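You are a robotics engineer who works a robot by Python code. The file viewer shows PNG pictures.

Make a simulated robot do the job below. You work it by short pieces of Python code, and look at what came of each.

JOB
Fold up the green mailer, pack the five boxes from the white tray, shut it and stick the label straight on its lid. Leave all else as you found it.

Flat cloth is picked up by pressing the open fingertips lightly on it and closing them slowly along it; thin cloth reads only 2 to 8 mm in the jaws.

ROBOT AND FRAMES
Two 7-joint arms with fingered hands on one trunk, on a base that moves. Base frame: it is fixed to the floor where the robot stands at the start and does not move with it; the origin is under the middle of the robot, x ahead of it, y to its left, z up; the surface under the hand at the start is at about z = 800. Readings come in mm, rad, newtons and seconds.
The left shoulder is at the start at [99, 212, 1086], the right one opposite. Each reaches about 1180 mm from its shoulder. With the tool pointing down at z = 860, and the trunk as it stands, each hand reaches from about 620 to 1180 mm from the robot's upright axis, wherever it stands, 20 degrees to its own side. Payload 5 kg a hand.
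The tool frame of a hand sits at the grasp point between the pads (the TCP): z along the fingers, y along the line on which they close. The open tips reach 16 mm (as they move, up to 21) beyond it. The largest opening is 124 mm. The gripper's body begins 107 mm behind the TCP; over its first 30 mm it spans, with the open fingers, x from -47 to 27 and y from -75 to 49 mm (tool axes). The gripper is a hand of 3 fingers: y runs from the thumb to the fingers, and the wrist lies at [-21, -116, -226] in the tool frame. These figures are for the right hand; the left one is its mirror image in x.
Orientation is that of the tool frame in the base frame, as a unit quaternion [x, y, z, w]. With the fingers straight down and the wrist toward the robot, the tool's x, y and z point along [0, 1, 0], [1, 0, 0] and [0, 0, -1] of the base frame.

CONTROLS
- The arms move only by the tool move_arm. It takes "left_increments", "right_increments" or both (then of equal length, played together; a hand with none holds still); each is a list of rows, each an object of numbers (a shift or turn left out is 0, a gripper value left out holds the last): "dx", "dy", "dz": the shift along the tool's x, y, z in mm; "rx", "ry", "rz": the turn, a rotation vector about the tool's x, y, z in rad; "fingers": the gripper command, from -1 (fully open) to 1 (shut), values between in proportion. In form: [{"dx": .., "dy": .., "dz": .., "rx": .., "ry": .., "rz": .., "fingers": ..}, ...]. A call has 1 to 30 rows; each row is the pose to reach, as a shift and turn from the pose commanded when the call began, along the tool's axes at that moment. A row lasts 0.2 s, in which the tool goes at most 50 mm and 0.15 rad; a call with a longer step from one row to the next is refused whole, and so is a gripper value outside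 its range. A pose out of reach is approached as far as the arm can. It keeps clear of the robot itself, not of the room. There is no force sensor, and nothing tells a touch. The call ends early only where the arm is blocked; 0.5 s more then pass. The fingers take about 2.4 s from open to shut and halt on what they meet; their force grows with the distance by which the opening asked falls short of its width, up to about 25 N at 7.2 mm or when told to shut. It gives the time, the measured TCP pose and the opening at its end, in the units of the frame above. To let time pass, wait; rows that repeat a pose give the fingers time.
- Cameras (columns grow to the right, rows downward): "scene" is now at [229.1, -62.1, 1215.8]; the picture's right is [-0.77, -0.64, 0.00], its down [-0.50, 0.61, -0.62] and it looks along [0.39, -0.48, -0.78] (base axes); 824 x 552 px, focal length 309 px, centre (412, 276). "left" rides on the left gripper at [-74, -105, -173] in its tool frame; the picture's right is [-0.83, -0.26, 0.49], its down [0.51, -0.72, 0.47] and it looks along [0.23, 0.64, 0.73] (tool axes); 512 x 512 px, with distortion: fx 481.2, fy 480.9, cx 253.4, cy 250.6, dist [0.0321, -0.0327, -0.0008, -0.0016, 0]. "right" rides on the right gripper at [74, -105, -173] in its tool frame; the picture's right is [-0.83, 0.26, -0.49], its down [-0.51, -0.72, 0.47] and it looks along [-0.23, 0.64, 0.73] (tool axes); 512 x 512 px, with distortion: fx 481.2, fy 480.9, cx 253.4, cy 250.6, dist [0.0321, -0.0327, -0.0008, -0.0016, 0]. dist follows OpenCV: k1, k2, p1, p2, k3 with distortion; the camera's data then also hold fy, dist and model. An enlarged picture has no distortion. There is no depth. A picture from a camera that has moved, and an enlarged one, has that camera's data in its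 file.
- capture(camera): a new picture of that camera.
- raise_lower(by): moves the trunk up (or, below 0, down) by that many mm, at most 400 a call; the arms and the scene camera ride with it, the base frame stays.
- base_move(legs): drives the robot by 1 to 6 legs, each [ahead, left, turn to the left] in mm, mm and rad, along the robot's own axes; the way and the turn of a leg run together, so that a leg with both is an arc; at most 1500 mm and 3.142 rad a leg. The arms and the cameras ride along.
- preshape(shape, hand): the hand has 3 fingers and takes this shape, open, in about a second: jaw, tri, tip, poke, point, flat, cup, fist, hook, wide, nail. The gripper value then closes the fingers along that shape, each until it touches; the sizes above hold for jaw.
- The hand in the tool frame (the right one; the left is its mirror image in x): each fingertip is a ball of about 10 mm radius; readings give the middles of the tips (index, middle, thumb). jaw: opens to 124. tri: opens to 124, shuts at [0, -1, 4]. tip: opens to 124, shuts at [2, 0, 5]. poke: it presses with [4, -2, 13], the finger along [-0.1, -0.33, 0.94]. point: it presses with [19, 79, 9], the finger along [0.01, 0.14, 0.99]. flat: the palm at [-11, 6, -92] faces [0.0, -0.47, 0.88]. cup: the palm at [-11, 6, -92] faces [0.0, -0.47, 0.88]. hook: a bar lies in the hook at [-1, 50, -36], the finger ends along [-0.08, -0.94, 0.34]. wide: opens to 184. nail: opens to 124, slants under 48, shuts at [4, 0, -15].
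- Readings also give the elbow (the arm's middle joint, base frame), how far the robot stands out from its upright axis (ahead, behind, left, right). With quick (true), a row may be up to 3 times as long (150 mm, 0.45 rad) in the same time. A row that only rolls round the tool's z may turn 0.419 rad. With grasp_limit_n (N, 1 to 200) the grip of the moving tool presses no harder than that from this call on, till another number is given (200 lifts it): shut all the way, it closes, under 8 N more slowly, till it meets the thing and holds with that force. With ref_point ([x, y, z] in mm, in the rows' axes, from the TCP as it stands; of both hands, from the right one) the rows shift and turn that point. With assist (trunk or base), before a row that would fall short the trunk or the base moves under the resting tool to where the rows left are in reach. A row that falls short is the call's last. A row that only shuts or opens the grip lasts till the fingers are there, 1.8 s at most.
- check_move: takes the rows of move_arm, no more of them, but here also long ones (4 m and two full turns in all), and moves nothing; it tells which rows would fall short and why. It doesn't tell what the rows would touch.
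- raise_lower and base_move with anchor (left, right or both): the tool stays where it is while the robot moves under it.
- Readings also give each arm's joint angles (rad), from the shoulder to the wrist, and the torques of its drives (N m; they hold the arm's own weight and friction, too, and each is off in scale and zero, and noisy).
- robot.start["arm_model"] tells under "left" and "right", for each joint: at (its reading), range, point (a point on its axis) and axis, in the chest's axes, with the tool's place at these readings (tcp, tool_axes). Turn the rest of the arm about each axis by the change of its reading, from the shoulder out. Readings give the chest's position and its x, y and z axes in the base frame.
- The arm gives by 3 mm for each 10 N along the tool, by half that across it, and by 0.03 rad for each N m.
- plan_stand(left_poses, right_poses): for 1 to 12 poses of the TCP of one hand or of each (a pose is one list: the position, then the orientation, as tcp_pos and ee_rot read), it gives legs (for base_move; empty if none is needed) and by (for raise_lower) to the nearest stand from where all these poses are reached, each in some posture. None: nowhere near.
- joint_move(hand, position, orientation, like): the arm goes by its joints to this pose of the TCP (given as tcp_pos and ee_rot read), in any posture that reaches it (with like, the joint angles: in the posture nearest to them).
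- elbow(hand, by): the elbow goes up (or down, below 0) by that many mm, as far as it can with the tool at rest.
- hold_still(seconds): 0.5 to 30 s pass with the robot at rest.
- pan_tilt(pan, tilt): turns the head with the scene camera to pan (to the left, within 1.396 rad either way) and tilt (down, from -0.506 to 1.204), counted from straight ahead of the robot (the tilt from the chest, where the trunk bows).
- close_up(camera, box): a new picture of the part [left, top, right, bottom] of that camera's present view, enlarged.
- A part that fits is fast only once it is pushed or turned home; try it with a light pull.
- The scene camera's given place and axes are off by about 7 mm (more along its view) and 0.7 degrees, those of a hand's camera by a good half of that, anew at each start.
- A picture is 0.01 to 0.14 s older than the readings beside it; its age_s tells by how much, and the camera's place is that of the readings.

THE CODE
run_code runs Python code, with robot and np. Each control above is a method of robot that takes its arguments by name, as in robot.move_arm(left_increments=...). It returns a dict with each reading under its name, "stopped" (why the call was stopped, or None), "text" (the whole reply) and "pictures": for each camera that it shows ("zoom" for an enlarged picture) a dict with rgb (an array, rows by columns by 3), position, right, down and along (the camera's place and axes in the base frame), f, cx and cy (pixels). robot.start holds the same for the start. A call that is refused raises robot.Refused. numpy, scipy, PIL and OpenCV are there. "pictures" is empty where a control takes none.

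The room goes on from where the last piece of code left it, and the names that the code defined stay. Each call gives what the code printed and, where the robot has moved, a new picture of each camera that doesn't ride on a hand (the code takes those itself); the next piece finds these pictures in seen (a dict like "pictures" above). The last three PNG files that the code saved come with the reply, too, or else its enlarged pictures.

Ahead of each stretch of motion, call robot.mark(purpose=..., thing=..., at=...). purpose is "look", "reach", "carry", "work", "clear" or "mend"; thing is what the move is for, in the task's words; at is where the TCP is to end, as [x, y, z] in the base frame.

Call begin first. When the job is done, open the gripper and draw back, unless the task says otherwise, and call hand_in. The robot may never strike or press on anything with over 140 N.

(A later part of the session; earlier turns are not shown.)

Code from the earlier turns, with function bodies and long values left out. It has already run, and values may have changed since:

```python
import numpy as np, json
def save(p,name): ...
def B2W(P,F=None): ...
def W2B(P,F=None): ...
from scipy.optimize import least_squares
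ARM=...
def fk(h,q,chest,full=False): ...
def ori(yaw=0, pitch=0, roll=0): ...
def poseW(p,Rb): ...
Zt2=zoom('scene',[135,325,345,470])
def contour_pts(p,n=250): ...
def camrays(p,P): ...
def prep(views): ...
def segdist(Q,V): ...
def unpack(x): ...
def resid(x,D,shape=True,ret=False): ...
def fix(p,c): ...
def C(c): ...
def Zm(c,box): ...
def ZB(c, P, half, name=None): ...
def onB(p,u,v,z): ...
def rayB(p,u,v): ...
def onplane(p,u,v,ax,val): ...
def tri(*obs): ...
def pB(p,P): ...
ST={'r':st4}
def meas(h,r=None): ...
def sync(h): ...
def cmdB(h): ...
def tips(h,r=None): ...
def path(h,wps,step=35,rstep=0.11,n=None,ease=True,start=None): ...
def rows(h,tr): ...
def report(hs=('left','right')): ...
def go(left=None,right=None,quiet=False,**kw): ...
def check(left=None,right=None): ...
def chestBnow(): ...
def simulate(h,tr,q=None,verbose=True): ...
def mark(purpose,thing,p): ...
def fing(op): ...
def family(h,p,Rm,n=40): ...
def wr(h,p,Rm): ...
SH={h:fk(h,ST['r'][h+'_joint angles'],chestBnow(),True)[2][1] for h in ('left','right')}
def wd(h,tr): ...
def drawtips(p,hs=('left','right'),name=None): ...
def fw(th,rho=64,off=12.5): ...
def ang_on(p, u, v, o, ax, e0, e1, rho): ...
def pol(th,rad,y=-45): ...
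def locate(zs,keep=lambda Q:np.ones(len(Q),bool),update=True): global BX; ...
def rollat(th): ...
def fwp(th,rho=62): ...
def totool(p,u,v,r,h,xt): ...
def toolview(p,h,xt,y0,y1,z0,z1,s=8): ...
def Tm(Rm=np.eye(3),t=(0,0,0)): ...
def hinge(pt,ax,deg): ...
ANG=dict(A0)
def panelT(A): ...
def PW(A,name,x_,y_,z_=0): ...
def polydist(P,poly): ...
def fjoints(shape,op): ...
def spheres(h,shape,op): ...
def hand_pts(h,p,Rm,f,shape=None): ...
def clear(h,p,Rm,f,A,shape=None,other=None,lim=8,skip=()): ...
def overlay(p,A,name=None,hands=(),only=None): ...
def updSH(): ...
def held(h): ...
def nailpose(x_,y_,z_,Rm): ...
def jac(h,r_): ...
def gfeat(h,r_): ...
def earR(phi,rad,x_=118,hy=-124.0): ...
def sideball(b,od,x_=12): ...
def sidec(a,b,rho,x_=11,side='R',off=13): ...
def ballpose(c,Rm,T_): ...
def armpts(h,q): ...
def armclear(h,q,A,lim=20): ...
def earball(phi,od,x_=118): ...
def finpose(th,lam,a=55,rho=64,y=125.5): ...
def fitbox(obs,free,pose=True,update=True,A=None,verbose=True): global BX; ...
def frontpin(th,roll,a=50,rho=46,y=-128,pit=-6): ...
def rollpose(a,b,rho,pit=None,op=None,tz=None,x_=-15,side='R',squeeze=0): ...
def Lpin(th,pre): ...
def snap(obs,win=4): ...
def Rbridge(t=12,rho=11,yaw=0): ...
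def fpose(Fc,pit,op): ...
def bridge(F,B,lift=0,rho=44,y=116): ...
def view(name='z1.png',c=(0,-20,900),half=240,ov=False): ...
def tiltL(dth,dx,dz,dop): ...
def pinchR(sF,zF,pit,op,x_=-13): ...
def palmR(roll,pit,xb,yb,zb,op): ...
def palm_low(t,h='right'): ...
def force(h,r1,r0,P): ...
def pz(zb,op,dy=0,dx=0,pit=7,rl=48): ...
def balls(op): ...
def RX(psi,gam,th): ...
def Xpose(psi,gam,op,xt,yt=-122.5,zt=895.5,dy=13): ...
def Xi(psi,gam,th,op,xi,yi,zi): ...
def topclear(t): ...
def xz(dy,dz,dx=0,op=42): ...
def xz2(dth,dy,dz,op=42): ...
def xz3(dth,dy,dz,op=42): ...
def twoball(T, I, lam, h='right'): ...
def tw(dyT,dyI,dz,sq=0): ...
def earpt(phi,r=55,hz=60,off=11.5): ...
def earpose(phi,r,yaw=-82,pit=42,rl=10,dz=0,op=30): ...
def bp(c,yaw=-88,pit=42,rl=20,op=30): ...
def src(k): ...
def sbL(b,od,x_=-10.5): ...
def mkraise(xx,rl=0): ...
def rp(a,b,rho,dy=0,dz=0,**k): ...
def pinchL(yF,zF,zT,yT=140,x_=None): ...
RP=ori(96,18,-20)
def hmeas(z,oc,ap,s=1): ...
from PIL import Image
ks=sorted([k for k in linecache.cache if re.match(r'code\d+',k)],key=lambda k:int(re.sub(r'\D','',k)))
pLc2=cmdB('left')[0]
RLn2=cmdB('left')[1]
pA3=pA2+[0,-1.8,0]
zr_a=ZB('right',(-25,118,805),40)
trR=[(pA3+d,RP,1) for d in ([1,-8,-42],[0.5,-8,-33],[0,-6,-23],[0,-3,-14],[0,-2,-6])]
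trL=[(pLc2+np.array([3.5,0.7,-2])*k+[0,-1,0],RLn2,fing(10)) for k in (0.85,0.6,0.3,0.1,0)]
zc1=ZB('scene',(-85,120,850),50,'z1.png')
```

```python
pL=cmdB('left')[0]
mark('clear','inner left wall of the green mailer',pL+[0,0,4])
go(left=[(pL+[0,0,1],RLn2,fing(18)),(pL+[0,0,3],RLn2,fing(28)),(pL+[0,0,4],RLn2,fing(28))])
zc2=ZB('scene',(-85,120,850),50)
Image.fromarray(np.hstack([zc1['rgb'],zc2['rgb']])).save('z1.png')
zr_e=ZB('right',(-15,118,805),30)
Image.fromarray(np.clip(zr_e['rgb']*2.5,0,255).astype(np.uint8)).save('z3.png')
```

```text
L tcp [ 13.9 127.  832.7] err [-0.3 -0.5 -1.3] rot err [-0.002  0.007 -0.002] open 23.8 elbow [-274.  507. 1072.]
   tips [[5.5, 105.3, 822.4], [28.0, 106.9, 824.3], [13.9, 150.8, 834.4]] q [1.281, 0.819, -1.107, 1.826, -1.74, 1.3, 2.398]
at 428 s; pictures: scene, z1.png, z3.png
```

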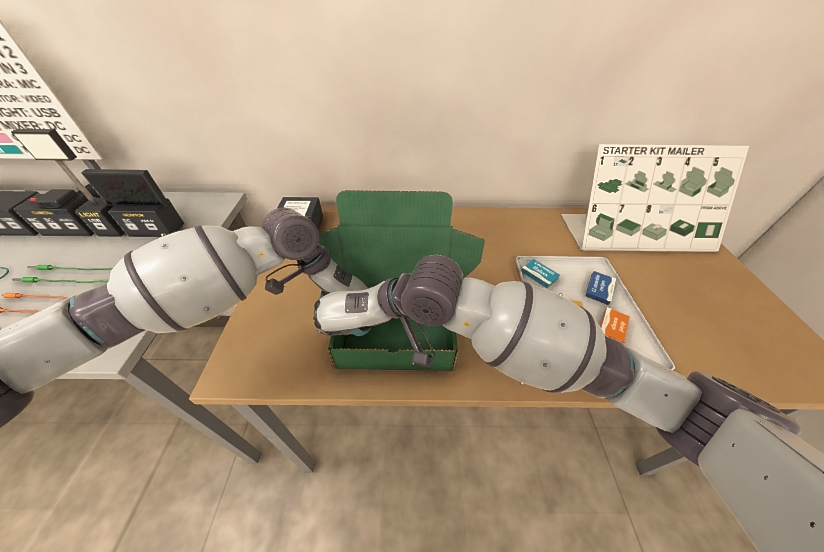

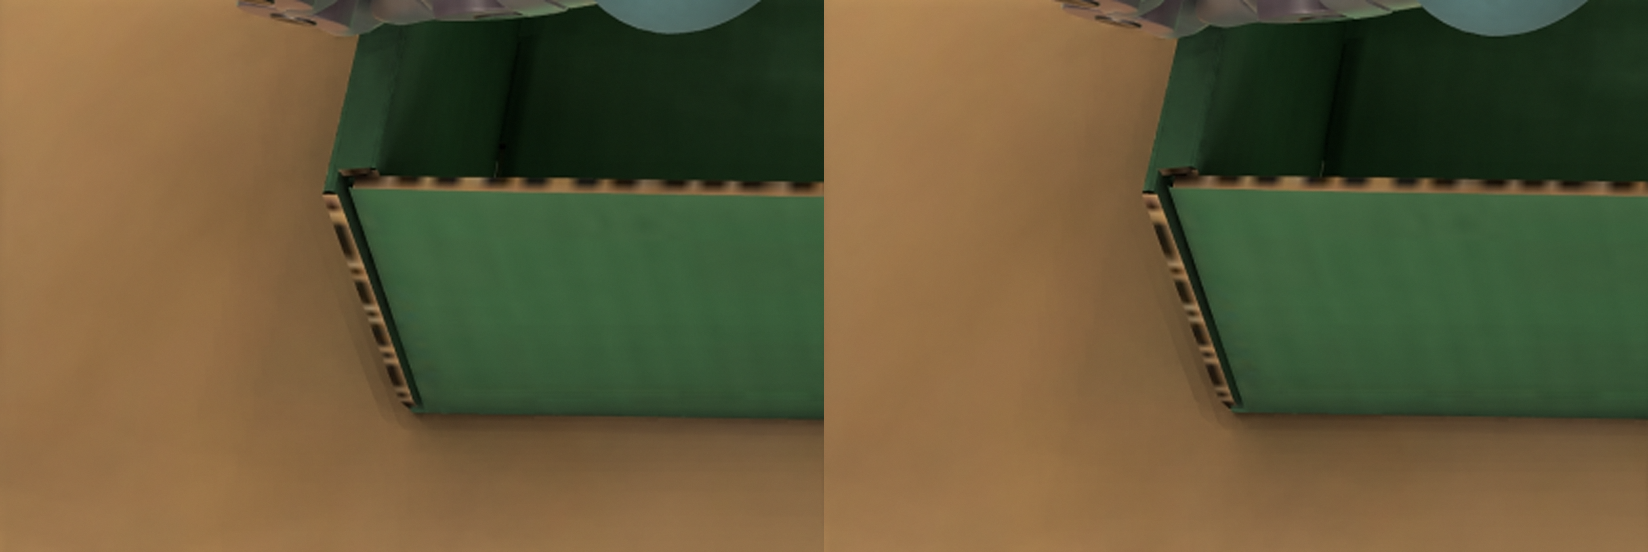

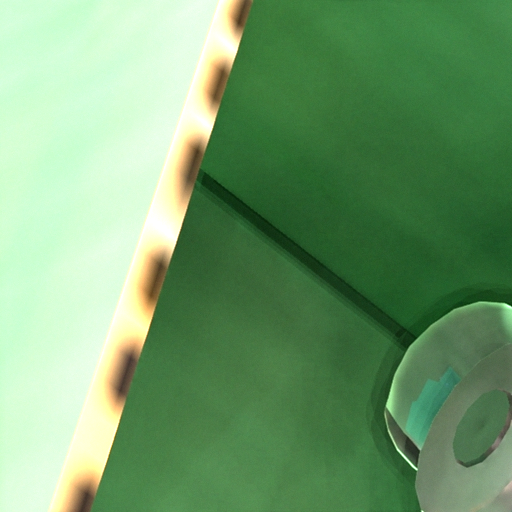

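```python
ANG.update(SL=90,IL=180)
zt=ZB('scene',(90,-470,810),190,'z1.png')
ps=robot.start['pictures']['scene']; print(ps['rgb'].shape,W2B(ps['position']))
save(ps,'z2.png')
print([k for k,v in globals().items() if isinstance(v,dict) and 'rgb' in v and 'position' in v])
```

```text
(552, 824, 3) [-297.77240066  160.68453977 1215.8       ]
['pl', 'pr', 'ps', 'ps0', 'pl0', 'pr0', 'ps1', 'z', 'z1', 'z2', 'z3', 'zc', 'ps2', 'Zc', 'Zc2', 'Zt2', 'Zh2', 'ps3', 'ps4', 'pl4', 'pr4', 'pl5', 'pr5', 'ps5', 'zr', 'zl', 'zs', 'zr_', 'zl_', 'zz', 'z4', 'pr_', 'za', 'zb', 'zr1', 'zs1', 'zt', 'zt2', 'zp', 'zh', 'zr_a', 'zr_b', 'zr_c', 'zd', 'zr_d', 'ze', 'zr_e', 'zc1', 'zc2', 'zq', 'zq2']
at 428 s; pictures: z1.png, z2.png
```

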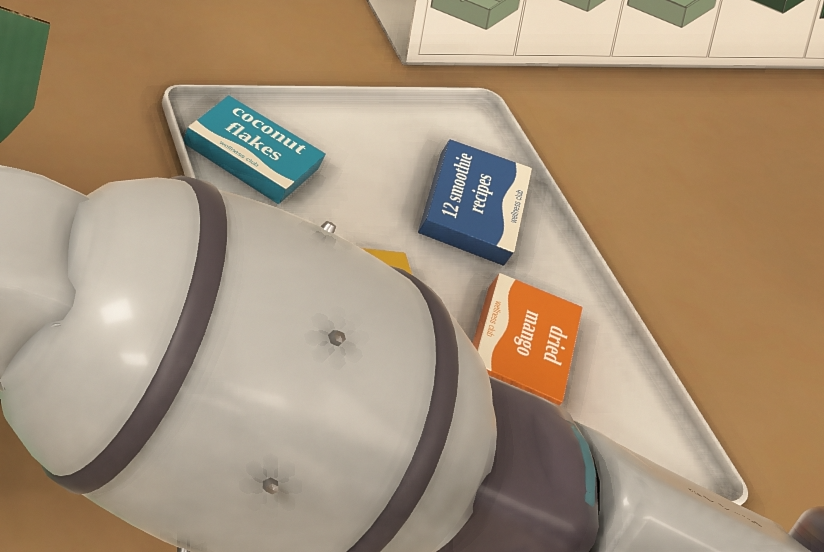

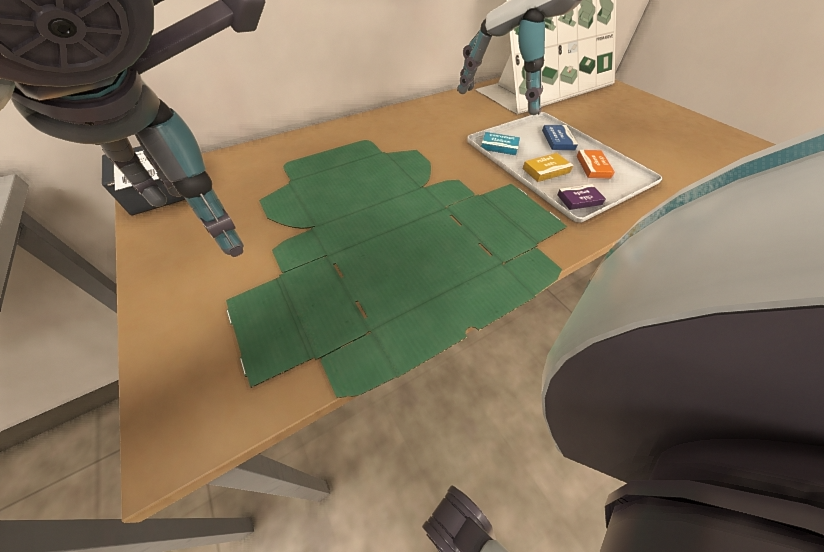

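```python
for k in ['ps','ps0','ps1','ps2','ps3','ps4','ps5','Zc','Zc2','Zt2','Zh2','pr0','pr4','pr5','zz','z4','zh']:
    v=globals()[k]; uv=pB(v,np.array([[90,-470,810.]]))[0]
    print(k,v['rgb'].shape,W2B(v['position']).round(0),round(float(v['f'])),uv.round(0))
save(Zt2,'z1.png')
```

```text
ps (552, 824, 3) [-298.  161. 1216.] 309 [562. 165.]
ps0 (552, 824, 3) [-298.  161. 1216.] 309 [562. 165.]
ps1 (552, 824, 3) [-307.  126. 1247.] 309 [436. 276.]
ps2 (552, 824, 3) [-454. -129. 1460.] 309 [253. 393.]
ps3 (552, 824, 3) [-386.  -35. 1469.] 309 [606. 446.]
ps4 (552, 824, 3) [-399.  -35. 1436.] 309 [588. 313.]
ps5 (552, 824, 3) [-401.  -39. 1428.] 309 [584. 308.]
Zc (552, 824, 3) [-454. -129. 1460.] 2273 [ 947. 1236.]
Zc2 (552, 824, 3) [-454. -129. 1460.] 1894 [ 444. 1122.]
Zt2 (552, 824, 3) [-454. -129. 1460.] 1176 [460. 259.]
Zh2 (552, 824, 3) [-454. -129. 1460.] 1311 [-1.000e+00  1.117e+03]
pr0 (512, 512, 3) [  21. -249. 1140.] 481 [294. 720.]
pr4 (512, 512, 3) [-206. -589. 1340.] 481 [ 11. 232.]
pr5 (512, 512, 3) [-391. -183.  776.] 481 [  744. -1735.]
zz (552, 824, 3) [-403.  -38. 1430.] 1671 [1690.  175.]
z4 (512, 512, 3) [  63. -374.  974.] 2462 [ 235090. -523892.]
zh (552, 824, 3) [-401.  -38. 1431.] 2068 [2346.  280.]
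at 428 s; pictures: z1.png
```

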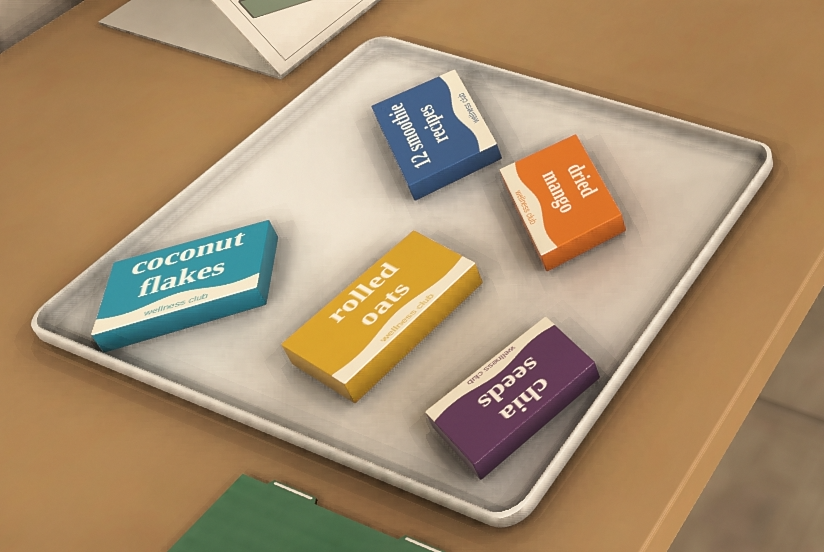

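```python
def cub(b,z0):
    x,y,a,l,w,h=b; u=np.array([np.cos(a),np.sin(a),0]); v=np.array([-np.sin(a),np.cos(a),0]); c=np.array([x,y,z0])
    S=[(1,1),(1,-1),(-1,-1),(-1,1)]
    return np.array([c+s*u*l/2+t*v*w/2+[0,0,h] for s,t in S]+[c+s*u*l/2+t*v*w/2 for s,t in S])
OBS={'coconut':[(Zt2,[(113,259),(269,220),(262,286),(92,335)],[(97,350),(268,304),(277,238)]),(zt,[(228,96),(325,154),(285,189),(187,129)],[(279,203),(185,145),(320,168)])],
'smoothie':[(Zt2,[(372,105),(455,70),(496,143),(411,181)],[(416,199),(501,161)]),(zt,[(449,139),(531,168),(513,250),(428,219)],[(418,233),(503,265)])],
'mango':[(Zt2,[(500,167),(577,135),(622,215),(543,251)],[(547,270),(626,233)]),(zt,[(499,273),(583,306),(563,403)],[])],
'oats':[(Zt2,[(416,231),(476,264),(346,385),(282,344)],[(353,402),(482,282),(289,362)])],
'chia':[(Zt2,[(548,317),(597,361),(476,461),(426,412)],[(480,478),(600,378),(431,429)])]}
def fitcub(obs,z0=802,b0=None,fixsize=False):
    if b0 is None:
        p,top,bot=obs[0]; Q=np.array([onB(p,u,v,z0+22) for u,v in top]); e1=Q[1]-Q[0]; e2=Q[2]-Q[1]
        if np.linalg.norm(e1)<np.linalg.norm(e2): e1,e2=e2,e1
        b0=[*Q.mean(0)[:2],np.arctan2(e1[1],e1[0]),np.linalg.norm(e1),np.linalg.norm(e2),22]
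    b0=np.array(b0,float)
    def res(b):
        P=cub(b,z0); out=[]
        for p,top,bot in obs:
            uv=pB(p,P); sc=((B2W(P[0])-p['position'])@p['along'])/p['f']
            for L,U in ((top,uv[:4]),(bot,uv[4:])):
                for q in L: d=U-q; out+=list(d[np.argmin(np.linalg.norm(d,axis=1))]*sc)
        return np.r_[out,(b[3:]-b0[3:])*(100 if fixsize else 0)]
    s=least_squares(res,b0); return s.x,float(np.sqrt(np.mean(s.fun[:-3]**2)))
BXS={}
for k,o in OBS.items():
    for oo in ([o[0]],[o[-1]] if k!='mango' else o):
        b,e=fitcub(oo,b0=BXS.get(k)); BXS.setdefault(k,b); print(k,b[:2].round(1),round(np.degrees(b[2]),1),b[3:].round(1),round(e,2))
print('tray rim',[onB(Zt2,u,v,816).round(0).tolist() for u,v in [(33,322),(378,38),(772,150),(515,520)]],[onB(zt,u,v,816).round(0).tolist() for u,v in [(166,88),(493,90),(747,497)]])
print('card',[onB(zt,u,v,800).round(0).tolist() for u,v in [(408,64),(823,69)]],[onB(Zt2,u,v,800).round(0).tolist() for u,v in [(282,77),(100,22)]])
```

```text
coconut [ 240.2 -397.4] -137.9 [89.  55.8 16.1] 1.55
coconut [ 212.7 -391.5] -136.8 [83.6 55.5 15.3] 0.78
smoothie [ 188.6 -551.3] 149.8 [95.9 57.1 17.6] 0.79
smoothie [ 163.9 -540.8] 150.1 [93.  56.7 16.1] 0.31
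mango [  59.2 -531.9] 147.3 [90.  51.6 17.8] 0.91
mango [  54.3 -531.3] 146.1 [85.  53.4 13.1] 5.32
oats [ 104.2 -423.1] 83.0 [92.4 57.8 16.5] 0.49
oats [ 104.2 -423.1] 83.0 [92.4 57.8 16.5] 0.49
chia [ -10.6 -406.7] 73.0 [76.7 49.8 15.3] 0.83
chia [ -10.6 -406.7] 73.0 [76.7 49.8 15.3] 0.83
tray rim [[298.0, -342.0, 816.0], [304.0, -611.0, 816.0], [-56.0, -615.0, 816.0], [-65.0, -347.0, 816.0]] [[272.0, -336.0, 816.0], [278.0, -598.0, 816.0], [-72.0, -603.0, 816.0]]
card [[325.0, -554.0, 800.0], [330.0, -901.0, 800.0]] [[358.0, -563.0, 800.0], [557.0, -560.0, 800.0]]
at 428 s; pictures: none, as the robot has not moved
```

```python
z=Zm('scene',[580,140,750,254]); save(z,'z1.png')
z=Zm('scene',[660,150,750,210]); save(z,'z2.png')
z=Zm('scene',[580,198,660,252]); save(z,'z3.png')
```

```text
at 428 s; pictures: z1.png, z2.png, z3.png
```

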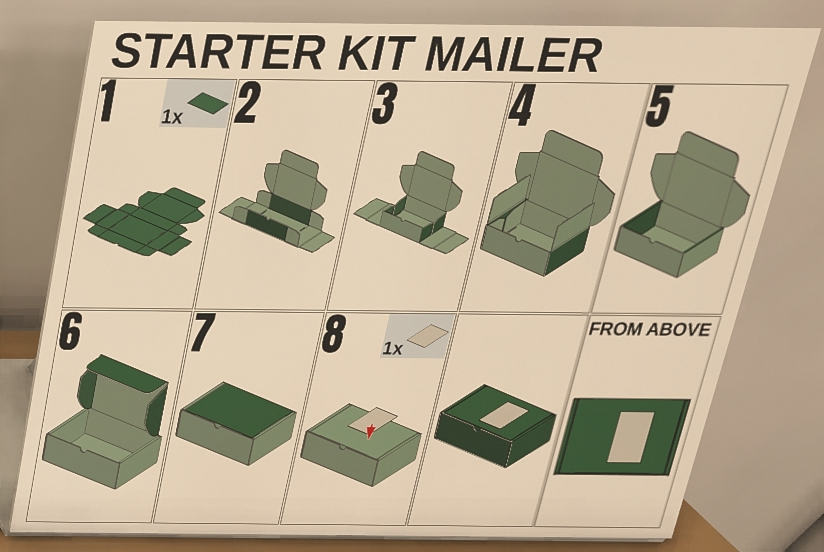

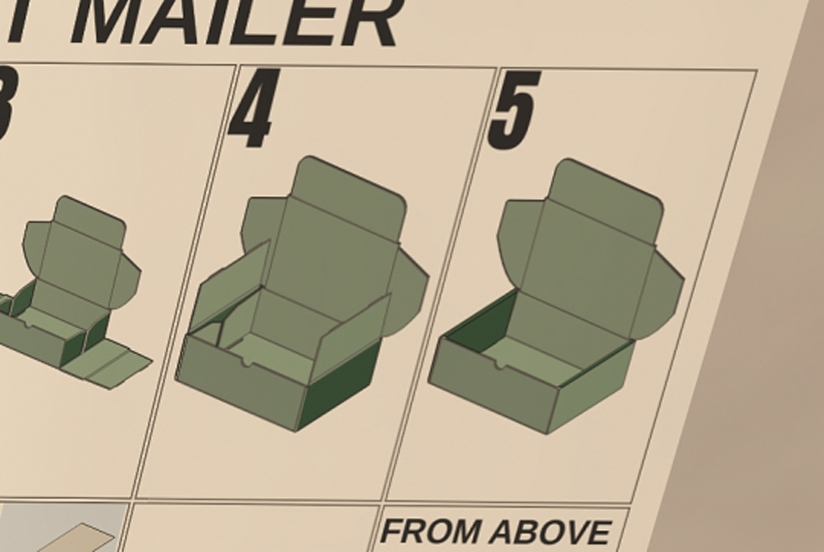

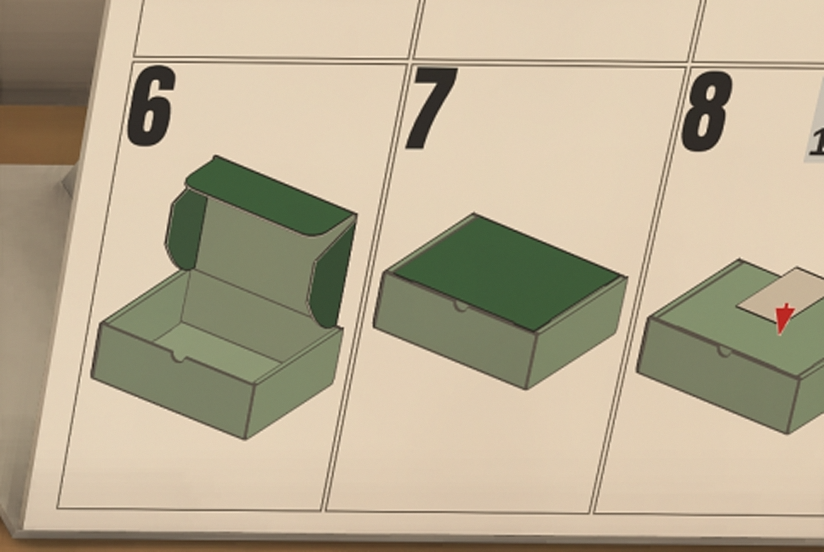

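```python
def wingpose(h,A,gam=35,u=120,d=52,back=0,dW=0):
    s=1 if h=='left' else -1; k='WL' if s>0 else 'WR'; T=panelT(A)[k]; Q=T[:3,:3]
    if dW: Q=panelT(dict(A,**{k:A[k]+dW}))[k][:3,:3]
    z_=-(np.cos(np.radians(gam))*Q[:,0]+np.sin(np.radians(gam))*s*Q[:,1]); y_=Q[:,2]; x_=np.cross(y_,z_); Rm=np.c_[x_,y_,z_]
    P=(T@np.array([166+u,s*(117.8+d),0,1]))[:3]
    return (P-Rm@np.array([0,0,5+back]),Rm)
updSH(); print(SH)
for op in (0,30,50,56,72,90): print(op,{k:v[3].round(1).tolist() for k,v in fjoints('jaw',op).items()},{k:v[1].round(0).tolist() for k,v in fjoints('jaw',op).items()})
A0=dict(ANG,lid=0,WL=0,WR=0,T=0)
seq=[dict(A0,B=85+5*min(1,w/60),lid=l,WL=w,WR=w) for w,l in [(0,0),(20,0),(40,1),(60,3),(80,6),(98,10),(98,20),(98,30),(98,38)]]
for gam in (25,35,45):
  for h in ('left','right'):
    q=np.array(ST['r'][h+'_joint angles']); st=(*cmdB(h),1); out=[]
    tr0=path(h,[(*wingpose(h,seq[0],gam),1)],start=st); q=simulate(h,tr0,q,verbose=False); prev=tr0[-1]
    print('gam',gam,h)
    for A in seq[::2]:
        t=(*wingpose(h,A,gam),1); tr=path(h,[t],start=prev); prev=t
        q=simulate(h,tr,q,verbose=False); e=np.linalg.norm(fk(h,q,chestBnow(),True)[0]-t[0])
        print('  ',A['WL'],A['lid'],q.round(2),round(e,1),'elb',fk(h,q,chestBnow(),True)[2][3].round(0),wd(h,[t]),clear(h,*t,A,lim=8,skip=[(n,k) for n in('i2','m2','t2') for k in('WL','WR')]),armclear(h,q,A,20))
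```

```text
{'left': array([-545.55753508,  174.38787348, 1285.03306867]), 'right': array([-536.74184499, -248.92033996, 1285.03931827])}
0 {'i': [8.0, 10.0, 5.0], 'm': [-16.0, 10.0, 5.0], 't': [0.0, -11.0, 4.0]} {'i': [9.0, 40.0, -40.0], 'm': [-16.0, 48.0, -40.0], 't': [0.0, -42.0, -52.0]}
30 {'i': [8.5, 25.0, 5.0], 'm': [-16.0, 25.0, 5.0], 't': [0.0, -25.5, 3.5]} {'i': [9.0, 48.0, -43.0], 'm': [-16.0, 57.0, -44.0], 't': [0.0, -47.0, -55.0]}
50 {'i': [8.8, 35.0, 5.0], 'm': [-16.0, 35.0, 5.0], 't': [0.0, -35.2, 3.2]} {'i': [9.0, 52.0, -45.0], 'm': [-16.0, 64.0, -46.0], 't': [0.0, -51.0, -57.0]}
56 {'i': [8.9, 38.0, 5.0], 'm': [-16.0, 38.0, 5.0], 't': [0.0, -38.1, 3.1]} {'i': [9.0, 54.0, -45.0], 'm': [-16.0, 66.0, -47.0], 't': [0.0, -52.0, -57.0]}
72 {'i': [9.0, 45.9, 4.9], 'm': [-16.0, 46.0, 5.0], 't': [0.0, -46.0, 2.9]} {'i': [9.0, 56.0, -47.0], 'm': [-16.0, 68.0, -49.0], 't': [0.0, -53.0, -59.0]}
90 {'i': [9.0, 54.6, 4.6], 'm': [-16.0, 55.0, 5.0], 't': [0.0, -55.0, 2.6]} {'i': [9.0, 56.0, -49.0], 'm': [-16.0, 67.0, -50.0], 't': [0.0, -52.0, -60.0]}
gam 25 left
   0 0 [ 1.75  0.66 -1.36  1.25 -0.99  1.99  0.59] 0.0 elb [-159.  447. 1206.] [789] {} {}
   40 1 [ 1.67  0.96 -1.3   1.72 -1.    1.37  1.21] 0.1 elb [-262.  553. 1205.] [655] {} {}
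   80 6 [ 1.66  1.15 -1.39  2.16 -1.57  0.77  2.11] 0.0 elb [-335.  600. 1221.] [499] {} {}
   98 20 [ 1.43  1.18 -1.34  2.4  -2.56  0.68  2.95] 0.0 elb [-368.  608. 1182.] [402] {} {}
   98 38 [ 1.18  1.23 -1.21  2.43 -2.84  0.58  2.98] 24.8 elb [-410.  616. 1157.] [383] {} {}
gam 25 right
   0 0 [ 1.65  0.6  -1.18  1.3  -1.06  1.99  0.74] 0.0 elb [-136. -485. 1167.] [777] {} {}
   40 1 [ 1.53  0.88 -1.11  1.77 -1.14  1.38  1.37] 0.1 elb [-225. -591. 1158.] [637] {} {}
   80 6 [ 1.47  1.03 -1.17  2.19 -1.79  0.88  2.33] 0.0 elb [-280. -636. 1165.] [484] {} {}
   98 20 [ 1.23  1.01 -1.14  2.42 -2.64  0.91  2.96] 0.0 elb [-309. -632. 1106.] [394] {} {}
   98 38 [ 1.2   1.08 -1.21  2.45 -2.84  0.78  2.98] 28.7 elb [-336. -650. 1115.] [375] {} {}
gam 35 left
   0 0 [ 1.66  0.68 -1.23  1.23 -0.96  1.99  0.52] 0.0 elb [-173.  457. 1178.] [793] {} {}
   40 1 [ 1.53  1.01 -1.16  1.77 -0.99  1.29  1.08] 0.2 elb [-294.  569. 1179.] [639] {} {}
   80 6 [ 1.49  1.19 -1.27  2.23 -1.75  0.65  2.11] 0.0 elb [-365.  610. 1199.] [471] {} {}
   98 20 [ 1.14  1.17 -1.13  2.43 -2.84  0.69  2.95] 0.0 elb [-396.  604. 1134.] [386] {} {}
   98 38 [ 0.2   0.72 -0.32  2.43 -2.84  0.52  2.13] 0.0 elb [-590.  481.  918.] [391] {} {}
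gam 35 right
   0 0 [ 1.54  0.61 -1.02  1.29 -1.05  1.99  0.67] 0.0 elb [-152. -492. 1132.] [778] {} {}
   40 1 [ 1.36  0.91 -0.93  1.83 -1.16  1.32  1.26] 0.0 elb [-258. -603. 1121.] [618] {} {}
   80 6 [ 1.25  1.03 -0.99  2.27 -1.99  0.84  2.3 ] 0.0 elb [-312. -640. 1121.] [454] {} {}
   98 20 [ 0.9   0.92 -0.88  2.45 -2.84  0.94  2.78] 0.0 elb [-358. -609. 1023.] [379] {} {}
   98 38 [ 0.18  0.41 -0.31  2.44 -2.84  0.68  1.87] 0.0 elb [-596. -428.  844.] [385] {} {}
gam 45 left
   0 0 [ 1.58  0.69 -1.12  1.2  -0.91  1.99  0.43] 0.0 elb [-186.  462. 1152.] [800] {} {}
   40 1 [ 1.39  1.06 -1.04  1.8  -0.95  1.2   0.93] 0.0 elb [-324.  580. 1156.] [628] {} {}
   80 6 [ 1.33  1.23 -1.17  2.28 -1.96  0.52  2.12] 0.0 elb [-393.  617. 1181.] [450] {} {}
   98 20 [ 0.52  0.91 -0.52  2.45 -2.84  0.72  2.48] 0.0 elb [-484.  544.  985.] [381] {} {}
   98 38 [ 0.1   0.61 -0.27  2.38 -2.84  0.34  1.89] 0.0 elb [-633.  437.  894.] [409] {} {}
gam 45 right
   0 0 [ 1.48  0.63 -0.95  1.28 -0.98  1.96  0.58] 0.0 elb [-167. -501. 1113.] [781] {} {}
   40 1 [ 1.24  0.95 -0.85  1.87 -1.12  1.2   1.11] 0.0 elb [-290. -619. 1105.] [604] {} {}
   80 6 [ 1.1   1.05 -0.9   2.32 -2.19  0.73  2.28] 0.0 elb [-343. -646. 1098.] [432] {} {}
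   98 20 [ 0.42  0.51 -0.4   2.46 -2.84  0.95  2.14] 0.1 elb [-490. -471.  862.] [375] {} {}
   98 38 [ 0.1   0.35 -0.3   2.39 -2.84  0.46  1.67] 0.0 elb [-635. -406.  843.] [404] {} {}
at 428 s; pictures: none, as the robot has not moved
```

```python
for h in ('left','right'): print([j['range'] for j in robot.start['arm_model'][h]['joints']] if 'joints' in robot.start['arm_model'][h] else robot.start['arm_model'][h].keys())
seq=[dict(A0,B=85+5*min(1,w/60),lid=l,WL=w,WR=w) for w,l in [(0,0),(40,1),(80,6),(96,12),(96,24),(96,36)]]
for dx,dz in [(100,0),(100,150),(50,200),(100,250),(140,200)]:
  for h,gam in (('left',42),('right',15)):
    off=np.array([dx,0,dz]); q=np.array(ST['r'][h+'_joint angles']); prev=(*cmdB(h),1); s=''
    for A in seq:
        p_,R_=wingpose(h,A,gam); t=(p_+off,R_,1); tr=path(h,[t],start=prev); prev=t
        q=simulate(h,tr,q,verbose=False); e=np.linalg.norm(fk(h,q,chestBnow(),True)[0]-t[0])
        s+=f' | {q[3:].round(1)} {e:.0f}'
    print(dx,dz,h,s,(fk(h,q,chestBnow(),True)[2][3]-off).round(0))
```

```text
dict_keys(['at', 'range', 'point', 'axis', 'slides', 'tcp', 'tool_axes'])
dict_keys(['at', 'range', 'point', 'axis', 'slides', 'tcp', 'tool_axes'])
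100 0 left  | [ 0.6 -0.4  2.   0. ] 0 | [ 1.5 -0.4  1.1  0.5] 0 | [ 2.  -0.6  0.   1.1] 0 | [ 2.2 -0.3 -0.5  1. ] 0 | [ 2.2 -0.6 -0.7  0.9] 0 | [ 2.2 -0.9 -0.9  0.9] 0 [-344.  547. 1290.]
100 0 right  | [ 0.8 -0.9  2.   0.5] 0 | [ 1.4 -0.8  1.4  1.2] 0 | [ 1.8 -1.2  0.7  2. ] 0 | [ 2.  -1.9  0.4  2.9] 0 | [ 2.1 -2.4  0.6  3. ] 0 | [ 2.2 -2.8  0.7  3. ] 0 [-385. -627. 1130.]
100 150 left  | [ 0.8 -0.   2.  -0. ] 6 | [1.5 0.  1.1 0.4] 0 | [ 2.  -0.5  0.2  1.3] 0 | [ 2.2 -2.3  0.5  3. ] 0 | [ 2.3 -2.7  0.6  3. ] 0 | [ 2.4 -2.8  0.6  2.5] 0 [-504.  561.  889.]
100 150 right  | [ 0.8 -0.2  2.   0.3] 0 | [ 1.3 -0.1  1.3  0.8] 0 | [ 1.8 -0.3  0.6  1.5] 0 | [ 2.  -1.   0.2  2.4] 0 | [ 2.2 -2.   0.6  3. ] 0 | [ 2.3 -2.4  0.8  3. ] 0 [-360. -638. 1087.]
50 200 left  | [ 1.  -0.3  2.   0.2] 0 | [ 1.6 -0.3  1.2  0.8] 0 | [ 2.2 -0.9  0.3  1.7] 0 | [ 2.3 -2.2  0.6  3. ] 0 | [ 2.5 -2.6  0.7  3. ] 0 | [ 2.5 -2.8  0.7  2.7] 13 [-453.  596.  905.]
50 200 right  | [ 1.  -0.5  2.   0.5] 0 | [ 1.5 -0.4  1.4  1.2] 0 | [ 1.9 -0.5  0.6  1.8] 0 | [ 2.1 -1.1  0.3  2.5] 0 | [ 2.3 -1.9  0.7  3. ] 0 | [ 2.4 -2.3  0.9  3. ] 0 [-321. -646. 1043.]
100 250 left  | [0.8 0.1 2.  0. ] 24 | [1.4 0.1 1.2 0.5] 0 | [ 2.  -0.4  0.3  1.3] 6 | [ 2.2 -2.1  0.4  3. ] 0 | [ 2.3 -2.5  0.6  3. ] 0 | [ 2.4 -2.8  0.7  2.9] 0 [-454.  607.  954.]
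100 250 right  | [ 0.8 -0.2  2.   0.3] 14 | [ 1.3 -0.   1.5  0.9] 0 | [ 1.8 -0.2  0.7  1.6] 0 | [ 1.9 -0.5  0.4  2. ] 17 | [ 2.1 -1.7  0.3  3. ] 0 | [ 2.3 -2.2  0.8  3. ] 0 [-359. -637. 1078.]
140 200 left  | [ 0.7  0.   2.  -0. ] 20 | [1.3 0.  1.3 0.5] 0 | [ 1.9 -0.3  0.3  1.1] 0 | [ 2.1 -2.2  0.4  3. ] 0 | [ 2.2 -2.6  0.6  3. ] 0 | [ 2.3 -2.8  0.6  3. ] 10 [-473.  601. 1030.]
140 200 right  | [ 0.7 -0.2  2.   0.2] 20 | [ 1.2 -0.   1.5  0.8] 0 | [ 1.7 -0.2  0.7  1.5] 0 | [ 1.9 -0.6  0.3  2. ] 0 | [ 2.1 -1.8  0.3  3. ] 0 | [ 2.2 -2.3  0.7  3. ] 0 [-384. -628. 1109.]
at 428 s; pictures: none, as the robot has not moved
```

```python
print(ARM['right']['rng'].round(2).tolist())
est={'oats':(90,-415,83),'smoothie':(164,-541,150),'mango':(42,-524,147),'coconut':(213,-391,43),'chia':(-20,-398,73)}
qR=np.array(ST['r']['right_joint angles']); stR=(*cmdB('right'),1)
up=(np.array([-30,-60,960.]),ori(90,5,-8),0)
q1=simulate('right',path('right',[up]))
for k,(x,y,a) in est.items():
  for yaw in {(a+90)%180,(a+90)%180+180,a%180}:
    if yaw>250: continue
    for pit in (0,12):
        t=(np.array([x,y,822.]),ori(yaw,pit,0),0); tr=path('right',[(t[0]+[0,0,100],t[1],0),t],start=up); q=simulate('right',tr,q1,verbose=False)
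        P_=fk('right',q,chestBnow(),True); print(k,yaw,pit,q.round(2),round(np.linalg.norm(P_[0]-t[0]),1),'elb',P_[2][3].round(0),'wr',wr('right',*t[:2]).round(0))
for y in (45,-45):
    t=(np.array([0,y,822.]),ori(90,0,0),fing(70)); q=simulate('right',path('right',[t],start=up),q1); print(clear('right',*t,ANG,lim=25),armclear('right',q,ANG,40))
```

```text
[[-1.15, 2.97], [-0.4, 2.57], [-2.57, 2.57], [0.03, 2.51], [-2.86, 2.86], [-2.01, 2.01], [-3.0, 3.0]]
right sim worst 0.0005 q [ 1.27  0.82 -0.99  2.13 -1.75  1.11  2.65] elbow [-250. -572. 1076.] wrist [ -40. -195. 1175.]
oats 83 0 [ 1.16  1.04 -0.9   1.46 -1.33  1.22  1.88] 0.2 elb [-328. -642. 1106.] wr [  97. -533. 1048.]
oats 83 12 [ 1.07  1.03 -0.81  1.37 -1.11  1.22  1.7 ] 0.2 elb [-341. -641. 1090.] wr [  91. -577. 1019.]
oats 173 0 [ 1.61  0.8  -1.48  1.21 -1.4   1.87  0.58] 0.2 elb [-193. -560. 1161.] wr [ 208. -408. 1048.]
oats 173 12 [ 1.81  0.65 -1.94  0.97 -1.06  1.9   0.42] 0.2 elb [-139. -505. 1208.] wr [ 252. -414. 1019.]
smoothie 240 0 [ 1.85  0.8  -1.92  1.21 -1.86  1.68 -0.56] 0.2 elb [-178. -563. 1230.] wr [ 204. -430. 1048.]
smoothie 240 12 [ 1.98  0.62 -2.29  1.11 -1.68  1.67 -0.53] 0.2 elb [-127. -498. 1265.] wr [ 226. -392. 1019.]
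smoothie 60 0 [ 1.2   1.01 -0.84  1.16 -1.34  1.15  1.97] 0.2 elb [-314. -636. 1110.] wr [ 124. -652. 1048.]
smoothie 60 12 [ 1.11  1.02 -0.74  1.1  -1.12  1.12  1.79] 0.2 elb [-331. -638. 1095.] wr [ 102. -690. 1019.]
smoothie 150 0 [ 1.66  0.64 -1.49  0.51 -1.34  1.9   0.42] 0.0 elb [-144. -497. 1165.] wr [ 275. -581. 1048.]
smoothie 150 12 [ 1.75  0.45 -2.55  0.2  -0.38  1.99  0.18] 21.5 elb [-110. -431. 1162.] wr [ 313. -603. 1019.]
mango 57 0 [ 0.97  1.3  -0.86  1.58 -1.25  0.89  2.13] 0.2 elb [-424. -700. 1169.] wr [  -4. -633. 1048.]
mango 57 12 [ 0.84  1.32 -0.78  1.53 -0.92  0.8   1.82] 0.2 elb [-443. -705. 1167.] wr [ -28. -670. 1019.]
mango 147 0 [ 1.33  0.98 -1.06  1.22 -1.42  1.88  0.82] 0.2 elb [-282. -623. 1125.] wr [ 151. -570. 1048.]
mango 147 12 [ 1.61  0.91 -1.57  0.98 -1.08  1.9   0.67] 0.2 elb [-228. -598. 1172.] wr [ 188. -594. 1019.]
mango 237 0 [ 1.8   1.02 -1.84  1.62 -1.89  1.77 -0.32] 0.2 elb [-254. -633. 1228.] wr [  88. -415. 1048.]
mango 237 12 [ 1.98  0.85 -2.19  1.54 -1.77  1.79 -0.25] 0.2 elb [-192. -582. 1269.] wr [ 112. -378. 1019.]
coconut 43 0 [ 1.23  0.91 -0.91  1.37 -1.7   0.93  2.63] 0.2 elb [-282. -604. 1088.] wr [ 142. -485. 1048.]
coconut 43 12 [ 1.1   0.95 -0.82  1.41 -1.53  0.74  2.46] 0.2 elb [-317. -619. 1073.] wr [ 110. -516. 1019.]
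coconut 133 0 [ 1.57  0.51 -1.12  0.58 -1.47  1.83  0.89] 0.0 elb [-127. -446. 1131.] wr [ 307. -462. 1048.]
coconut 133 12 [ 1.83  0.39 -2.55  0.38 -0.09  1.81  0.6 ] 27.8 elb [ -91. -401. 1192.] wr [ 338. -494. 1019.]
chia 73 0 [ 0.97  1.28 -0.91  1.84 -1.35  0.91  2.14] 0.2 elb [-421. -698. 1160.] wr [ -34. -515. 1048.]
chia 73 12 [ 0.84  1.31 -0.83  1.77 -1.03  0.83  1.84] 0.2 elb [-441. -702. 1160.] wr [ -47. -558. 1019.]
chia 163 0 [ 1.27  0.96 -1.08  1.59 -1.45  1.88  0.92] 0.2 elb [-290. -619. 1105.] wr [  97. -412. 1048.]
chia 163 12 [ 1.49  0.92 -1.41  1.41 -1.2   1.9   0.84] 0.2 elb [-246. -604. 1144.] wr [ 140. -425. 1019.]
right sim worst 0.0005 q [ 1.25  0.53 -1.15  1.79 -1.87  1.12  2.64] elbow [-199. -453. 1012.] wrist [  21.  -71. 1048.]
{'i2-base': 5, 'm2-base': 4, 't2-base': 7, 'i0-FL': 11, 'i1-FL': 11, 'i2-FL': 16, 'm0-FL': 11, 'm1-FL': 11, 'm2-FL': 18, 'i0-BL': 18, 'i1-BL': 18, 'i2-BL': 21, 'm0-BL': 0, 'm1-BL': 0, 'm2-BL': 11, 'i0-SL': 14, 'i1-SL': 14, 'i2-SL': 20, 'm0-SL': 3, 'm1-SL': 3, 'm2-SL': 14, 'i0-sL': 11, 'i1-sL': 12, 'm0-sL': 0, 'm1-sL': 2, 'i0-IL': 8, 'i1-IL': 8, 'i2-IL': 13, 'm0-IL': -4, 'm1-IL': -4, 'm2-IL': 7, 'i2-table': 8, 'm2-table': 8, 't2-table': 10} {}
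right sim worst 0.0005 q [ 1.21  0.69 -1.11  1.85 -1.77  1.11  2.52] elbow [-236. -521. 1029.] wrist [  21. -161. 1048.]
{'i2-base': 5, 'm2-base': 4, 't2-base': 7, 't0-FR': 18, 't1-FR': 14, 't2-FR': 16, 't0-BR': 17, 't1-BR': 16, 't2-BR': 17, 't0-SR': 16, 't1-SR': 17, 't2-SR': 19, 'tbase-SR': 22, 't0-sR': 10, 't1-sR': 11, 'tbase-sR': 16, 't0-IR': 10, 't1-IR': 11, 't2-IR': 12, 'tbase-IR': 16, 'i2-table': 8, 'm2-table': 8, 't2-table': 10} {}
at 428 s; pictures: none, as the robot has not moved
```

```python
pR0,RR0=cmdB('right'); pL0,RL0=cmdB('left')
hov=np.array([60,-535,945.])
trR=path('right',[(pR0+[-4,-25,32],RR0,1),(np.array([-45,-80,965.]),ori(88,10,-12),0.6),(np.array([-25,-330,965.]),ori(74,4,-4),0.1),(hov,ori(62,1.5,0),fing(76))],step=42)
trL=[(pL0,RL0,fing(28))]*2+path('left',[(pL0+[0,-6,40],RL0,fing(36)),(pL0+[0,-4,82],ori(-92,-8,0),fing(40)),(np.array([10,190,975.]),ori(-110,0,0),fing(42)),(np.array([20,240,1020.]),ori(-135,0,10),fing(44))],step=30)
n=max(len(trR),len(trL)); a=trR+[trR[-1]]*(n-len(trR)); b=trL+[trL[-1]]*(n-len(trL))
for i,(x,y) in enumerate(zip(a,b)):
    c1=clear('right',*x,ANG,other=y,lim=6); c2=clear('left',*y,ANG,lim=4)
    if c1 or c2: print(i,c1,c2)
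print(len(trR),len(trL)); qa=simulate('right',trR); qb=simulate('left',trL); print(armclear('left',qb,ANG,40))
r=check(left=trL,right=trR)
```

```text
1 {'m2-hand': 6} {}
2 {'m2-hand': 6} {}
18 14
right sim worst 0.0 q [ 1.11  1.33 -0.77  1.58 -1.19  1.12  2.11] elbow [-417. -705. 1196.] wrist [  22. -652. 1167.]
left sim worst 0.0007 q [ 1.42  0.95 -0.89  1.72 -1.18  1.74  1.48] elbow [-284.  551. 1145.] wrist [  89.  335. 1246.]
{}
check 18 every row is in reach
left fingertips at the last pose, as now bent (base frame): [[532.0, -102.0, 1013.0], [542.0, -122.0, 1018.0], [577.0, -89.0, 1015.0]]
right fingertips at the last pose, as now bent (base frame): [[328.0, -826.0, 942.0], [330.0, -850.0, 946.0], [323.0, -835.0, 949.0]]
at 428 s; pictures: scene
```

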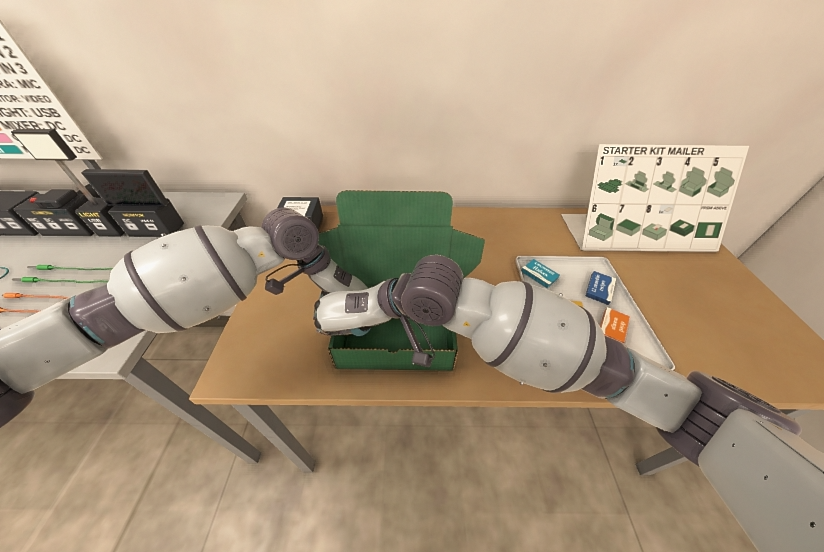

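```python
mark('reach','12 smoothie recipes box in the white tray',hov)
go(left=trL,right=trR)
pr1=C('right'); save(pr1,'z1.png'); zs=view('z2.png',c=(0,0,880),half=200); zt3=ZB('scene',(90,-470,810),190,'z3.png')
```

```text
L tcp [  22.3  241.3 1018.7] err [ 2.3  1.3 -1.3] rot err [-0.001  0.003 -0.002] open 43.6 elbow [-283.  547. 1140.]
   tips [[-5.2, 224.9, 1012.6], [11.3, 206.8, 1016.5], [46.2, 264.3, 1015.1]] q [1.412, 0.935, -0.871, 1.705, -1.185, 1.758, 1.477]
R tcp [  59.4 -535.1  947.9] err [-0.6 -0.1  2.9] rot err [-0.004 -0.001 -0.005] open 75.1 elbow [-419. -706. 1195.]
   tips [[74.8, -489.0, 943.9], [96.3, -501.1, 943.4], [37.0, -579.0, 943.0]] q [1.129, 1.335, -0.791, 1.59, -1.192, 1.119, 2.128]
at 432 s; pictures: scene, z1.png, z2.png, z3.png
```

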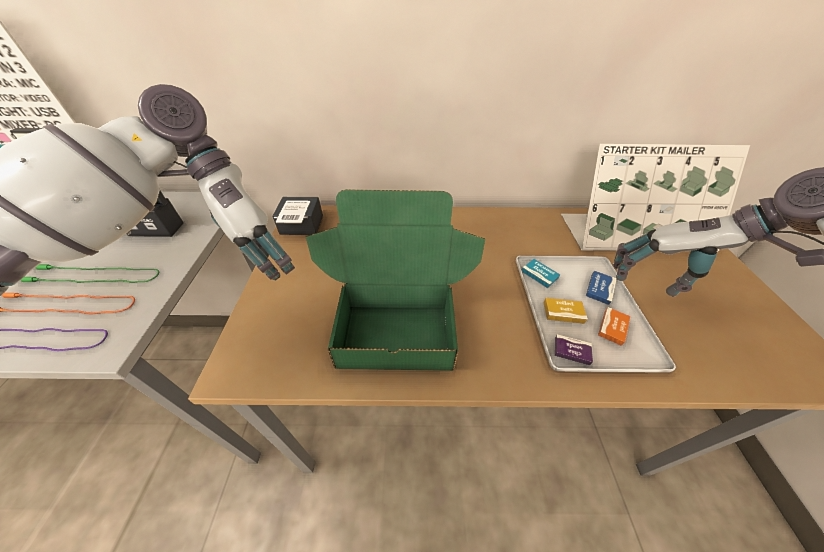

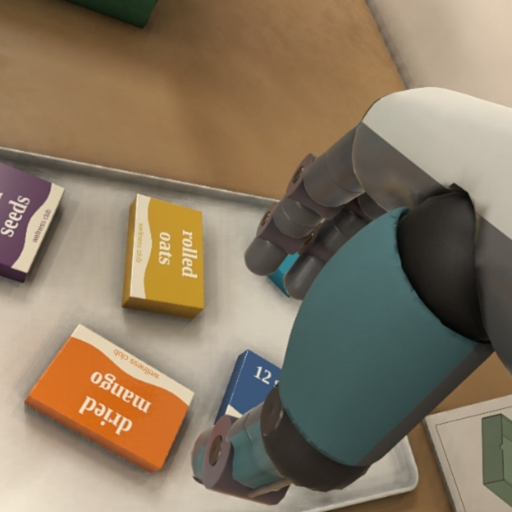

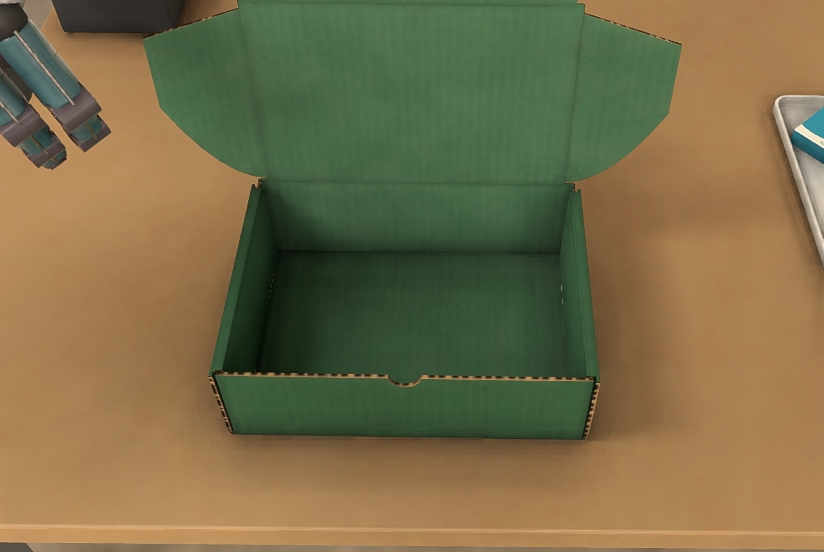

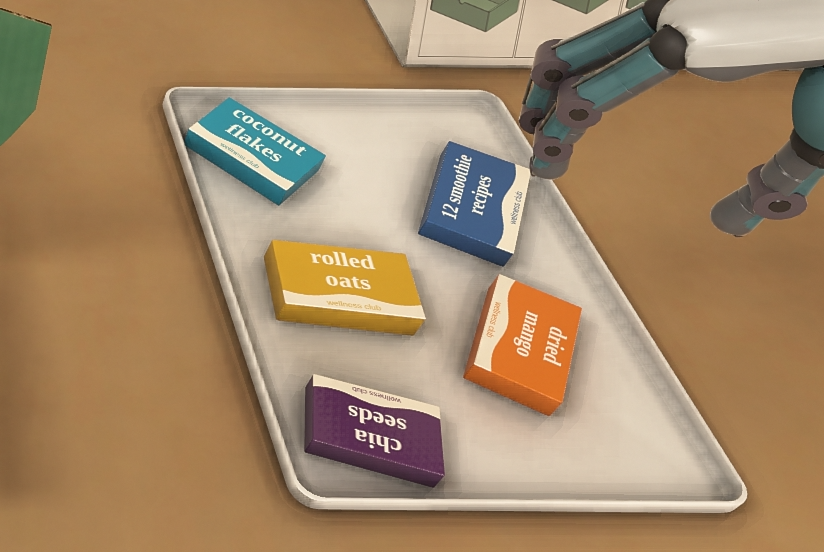

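```python
za=ZB('scene',(0,120,815),70); zb=ZB('scene',(0,-120,815),70)
Image.fromarray(np.clip(np.hstack([za['rgb'][:,200:650],zb['rgb'][:,180:630]])*1.8,0,255).astype(np.uint8)).save('z1.png')
zr1=Zm('right',[0,140,300,480]); save(zr1,'z2.png'); print(zr1['rgb'].shape)
zt4=ZB('scene',(100,-510,810),100,'z3.png')
```

```text
(512, 512, 3)
at 432 s; pictures: z1.png, z2.png, z3.png
```

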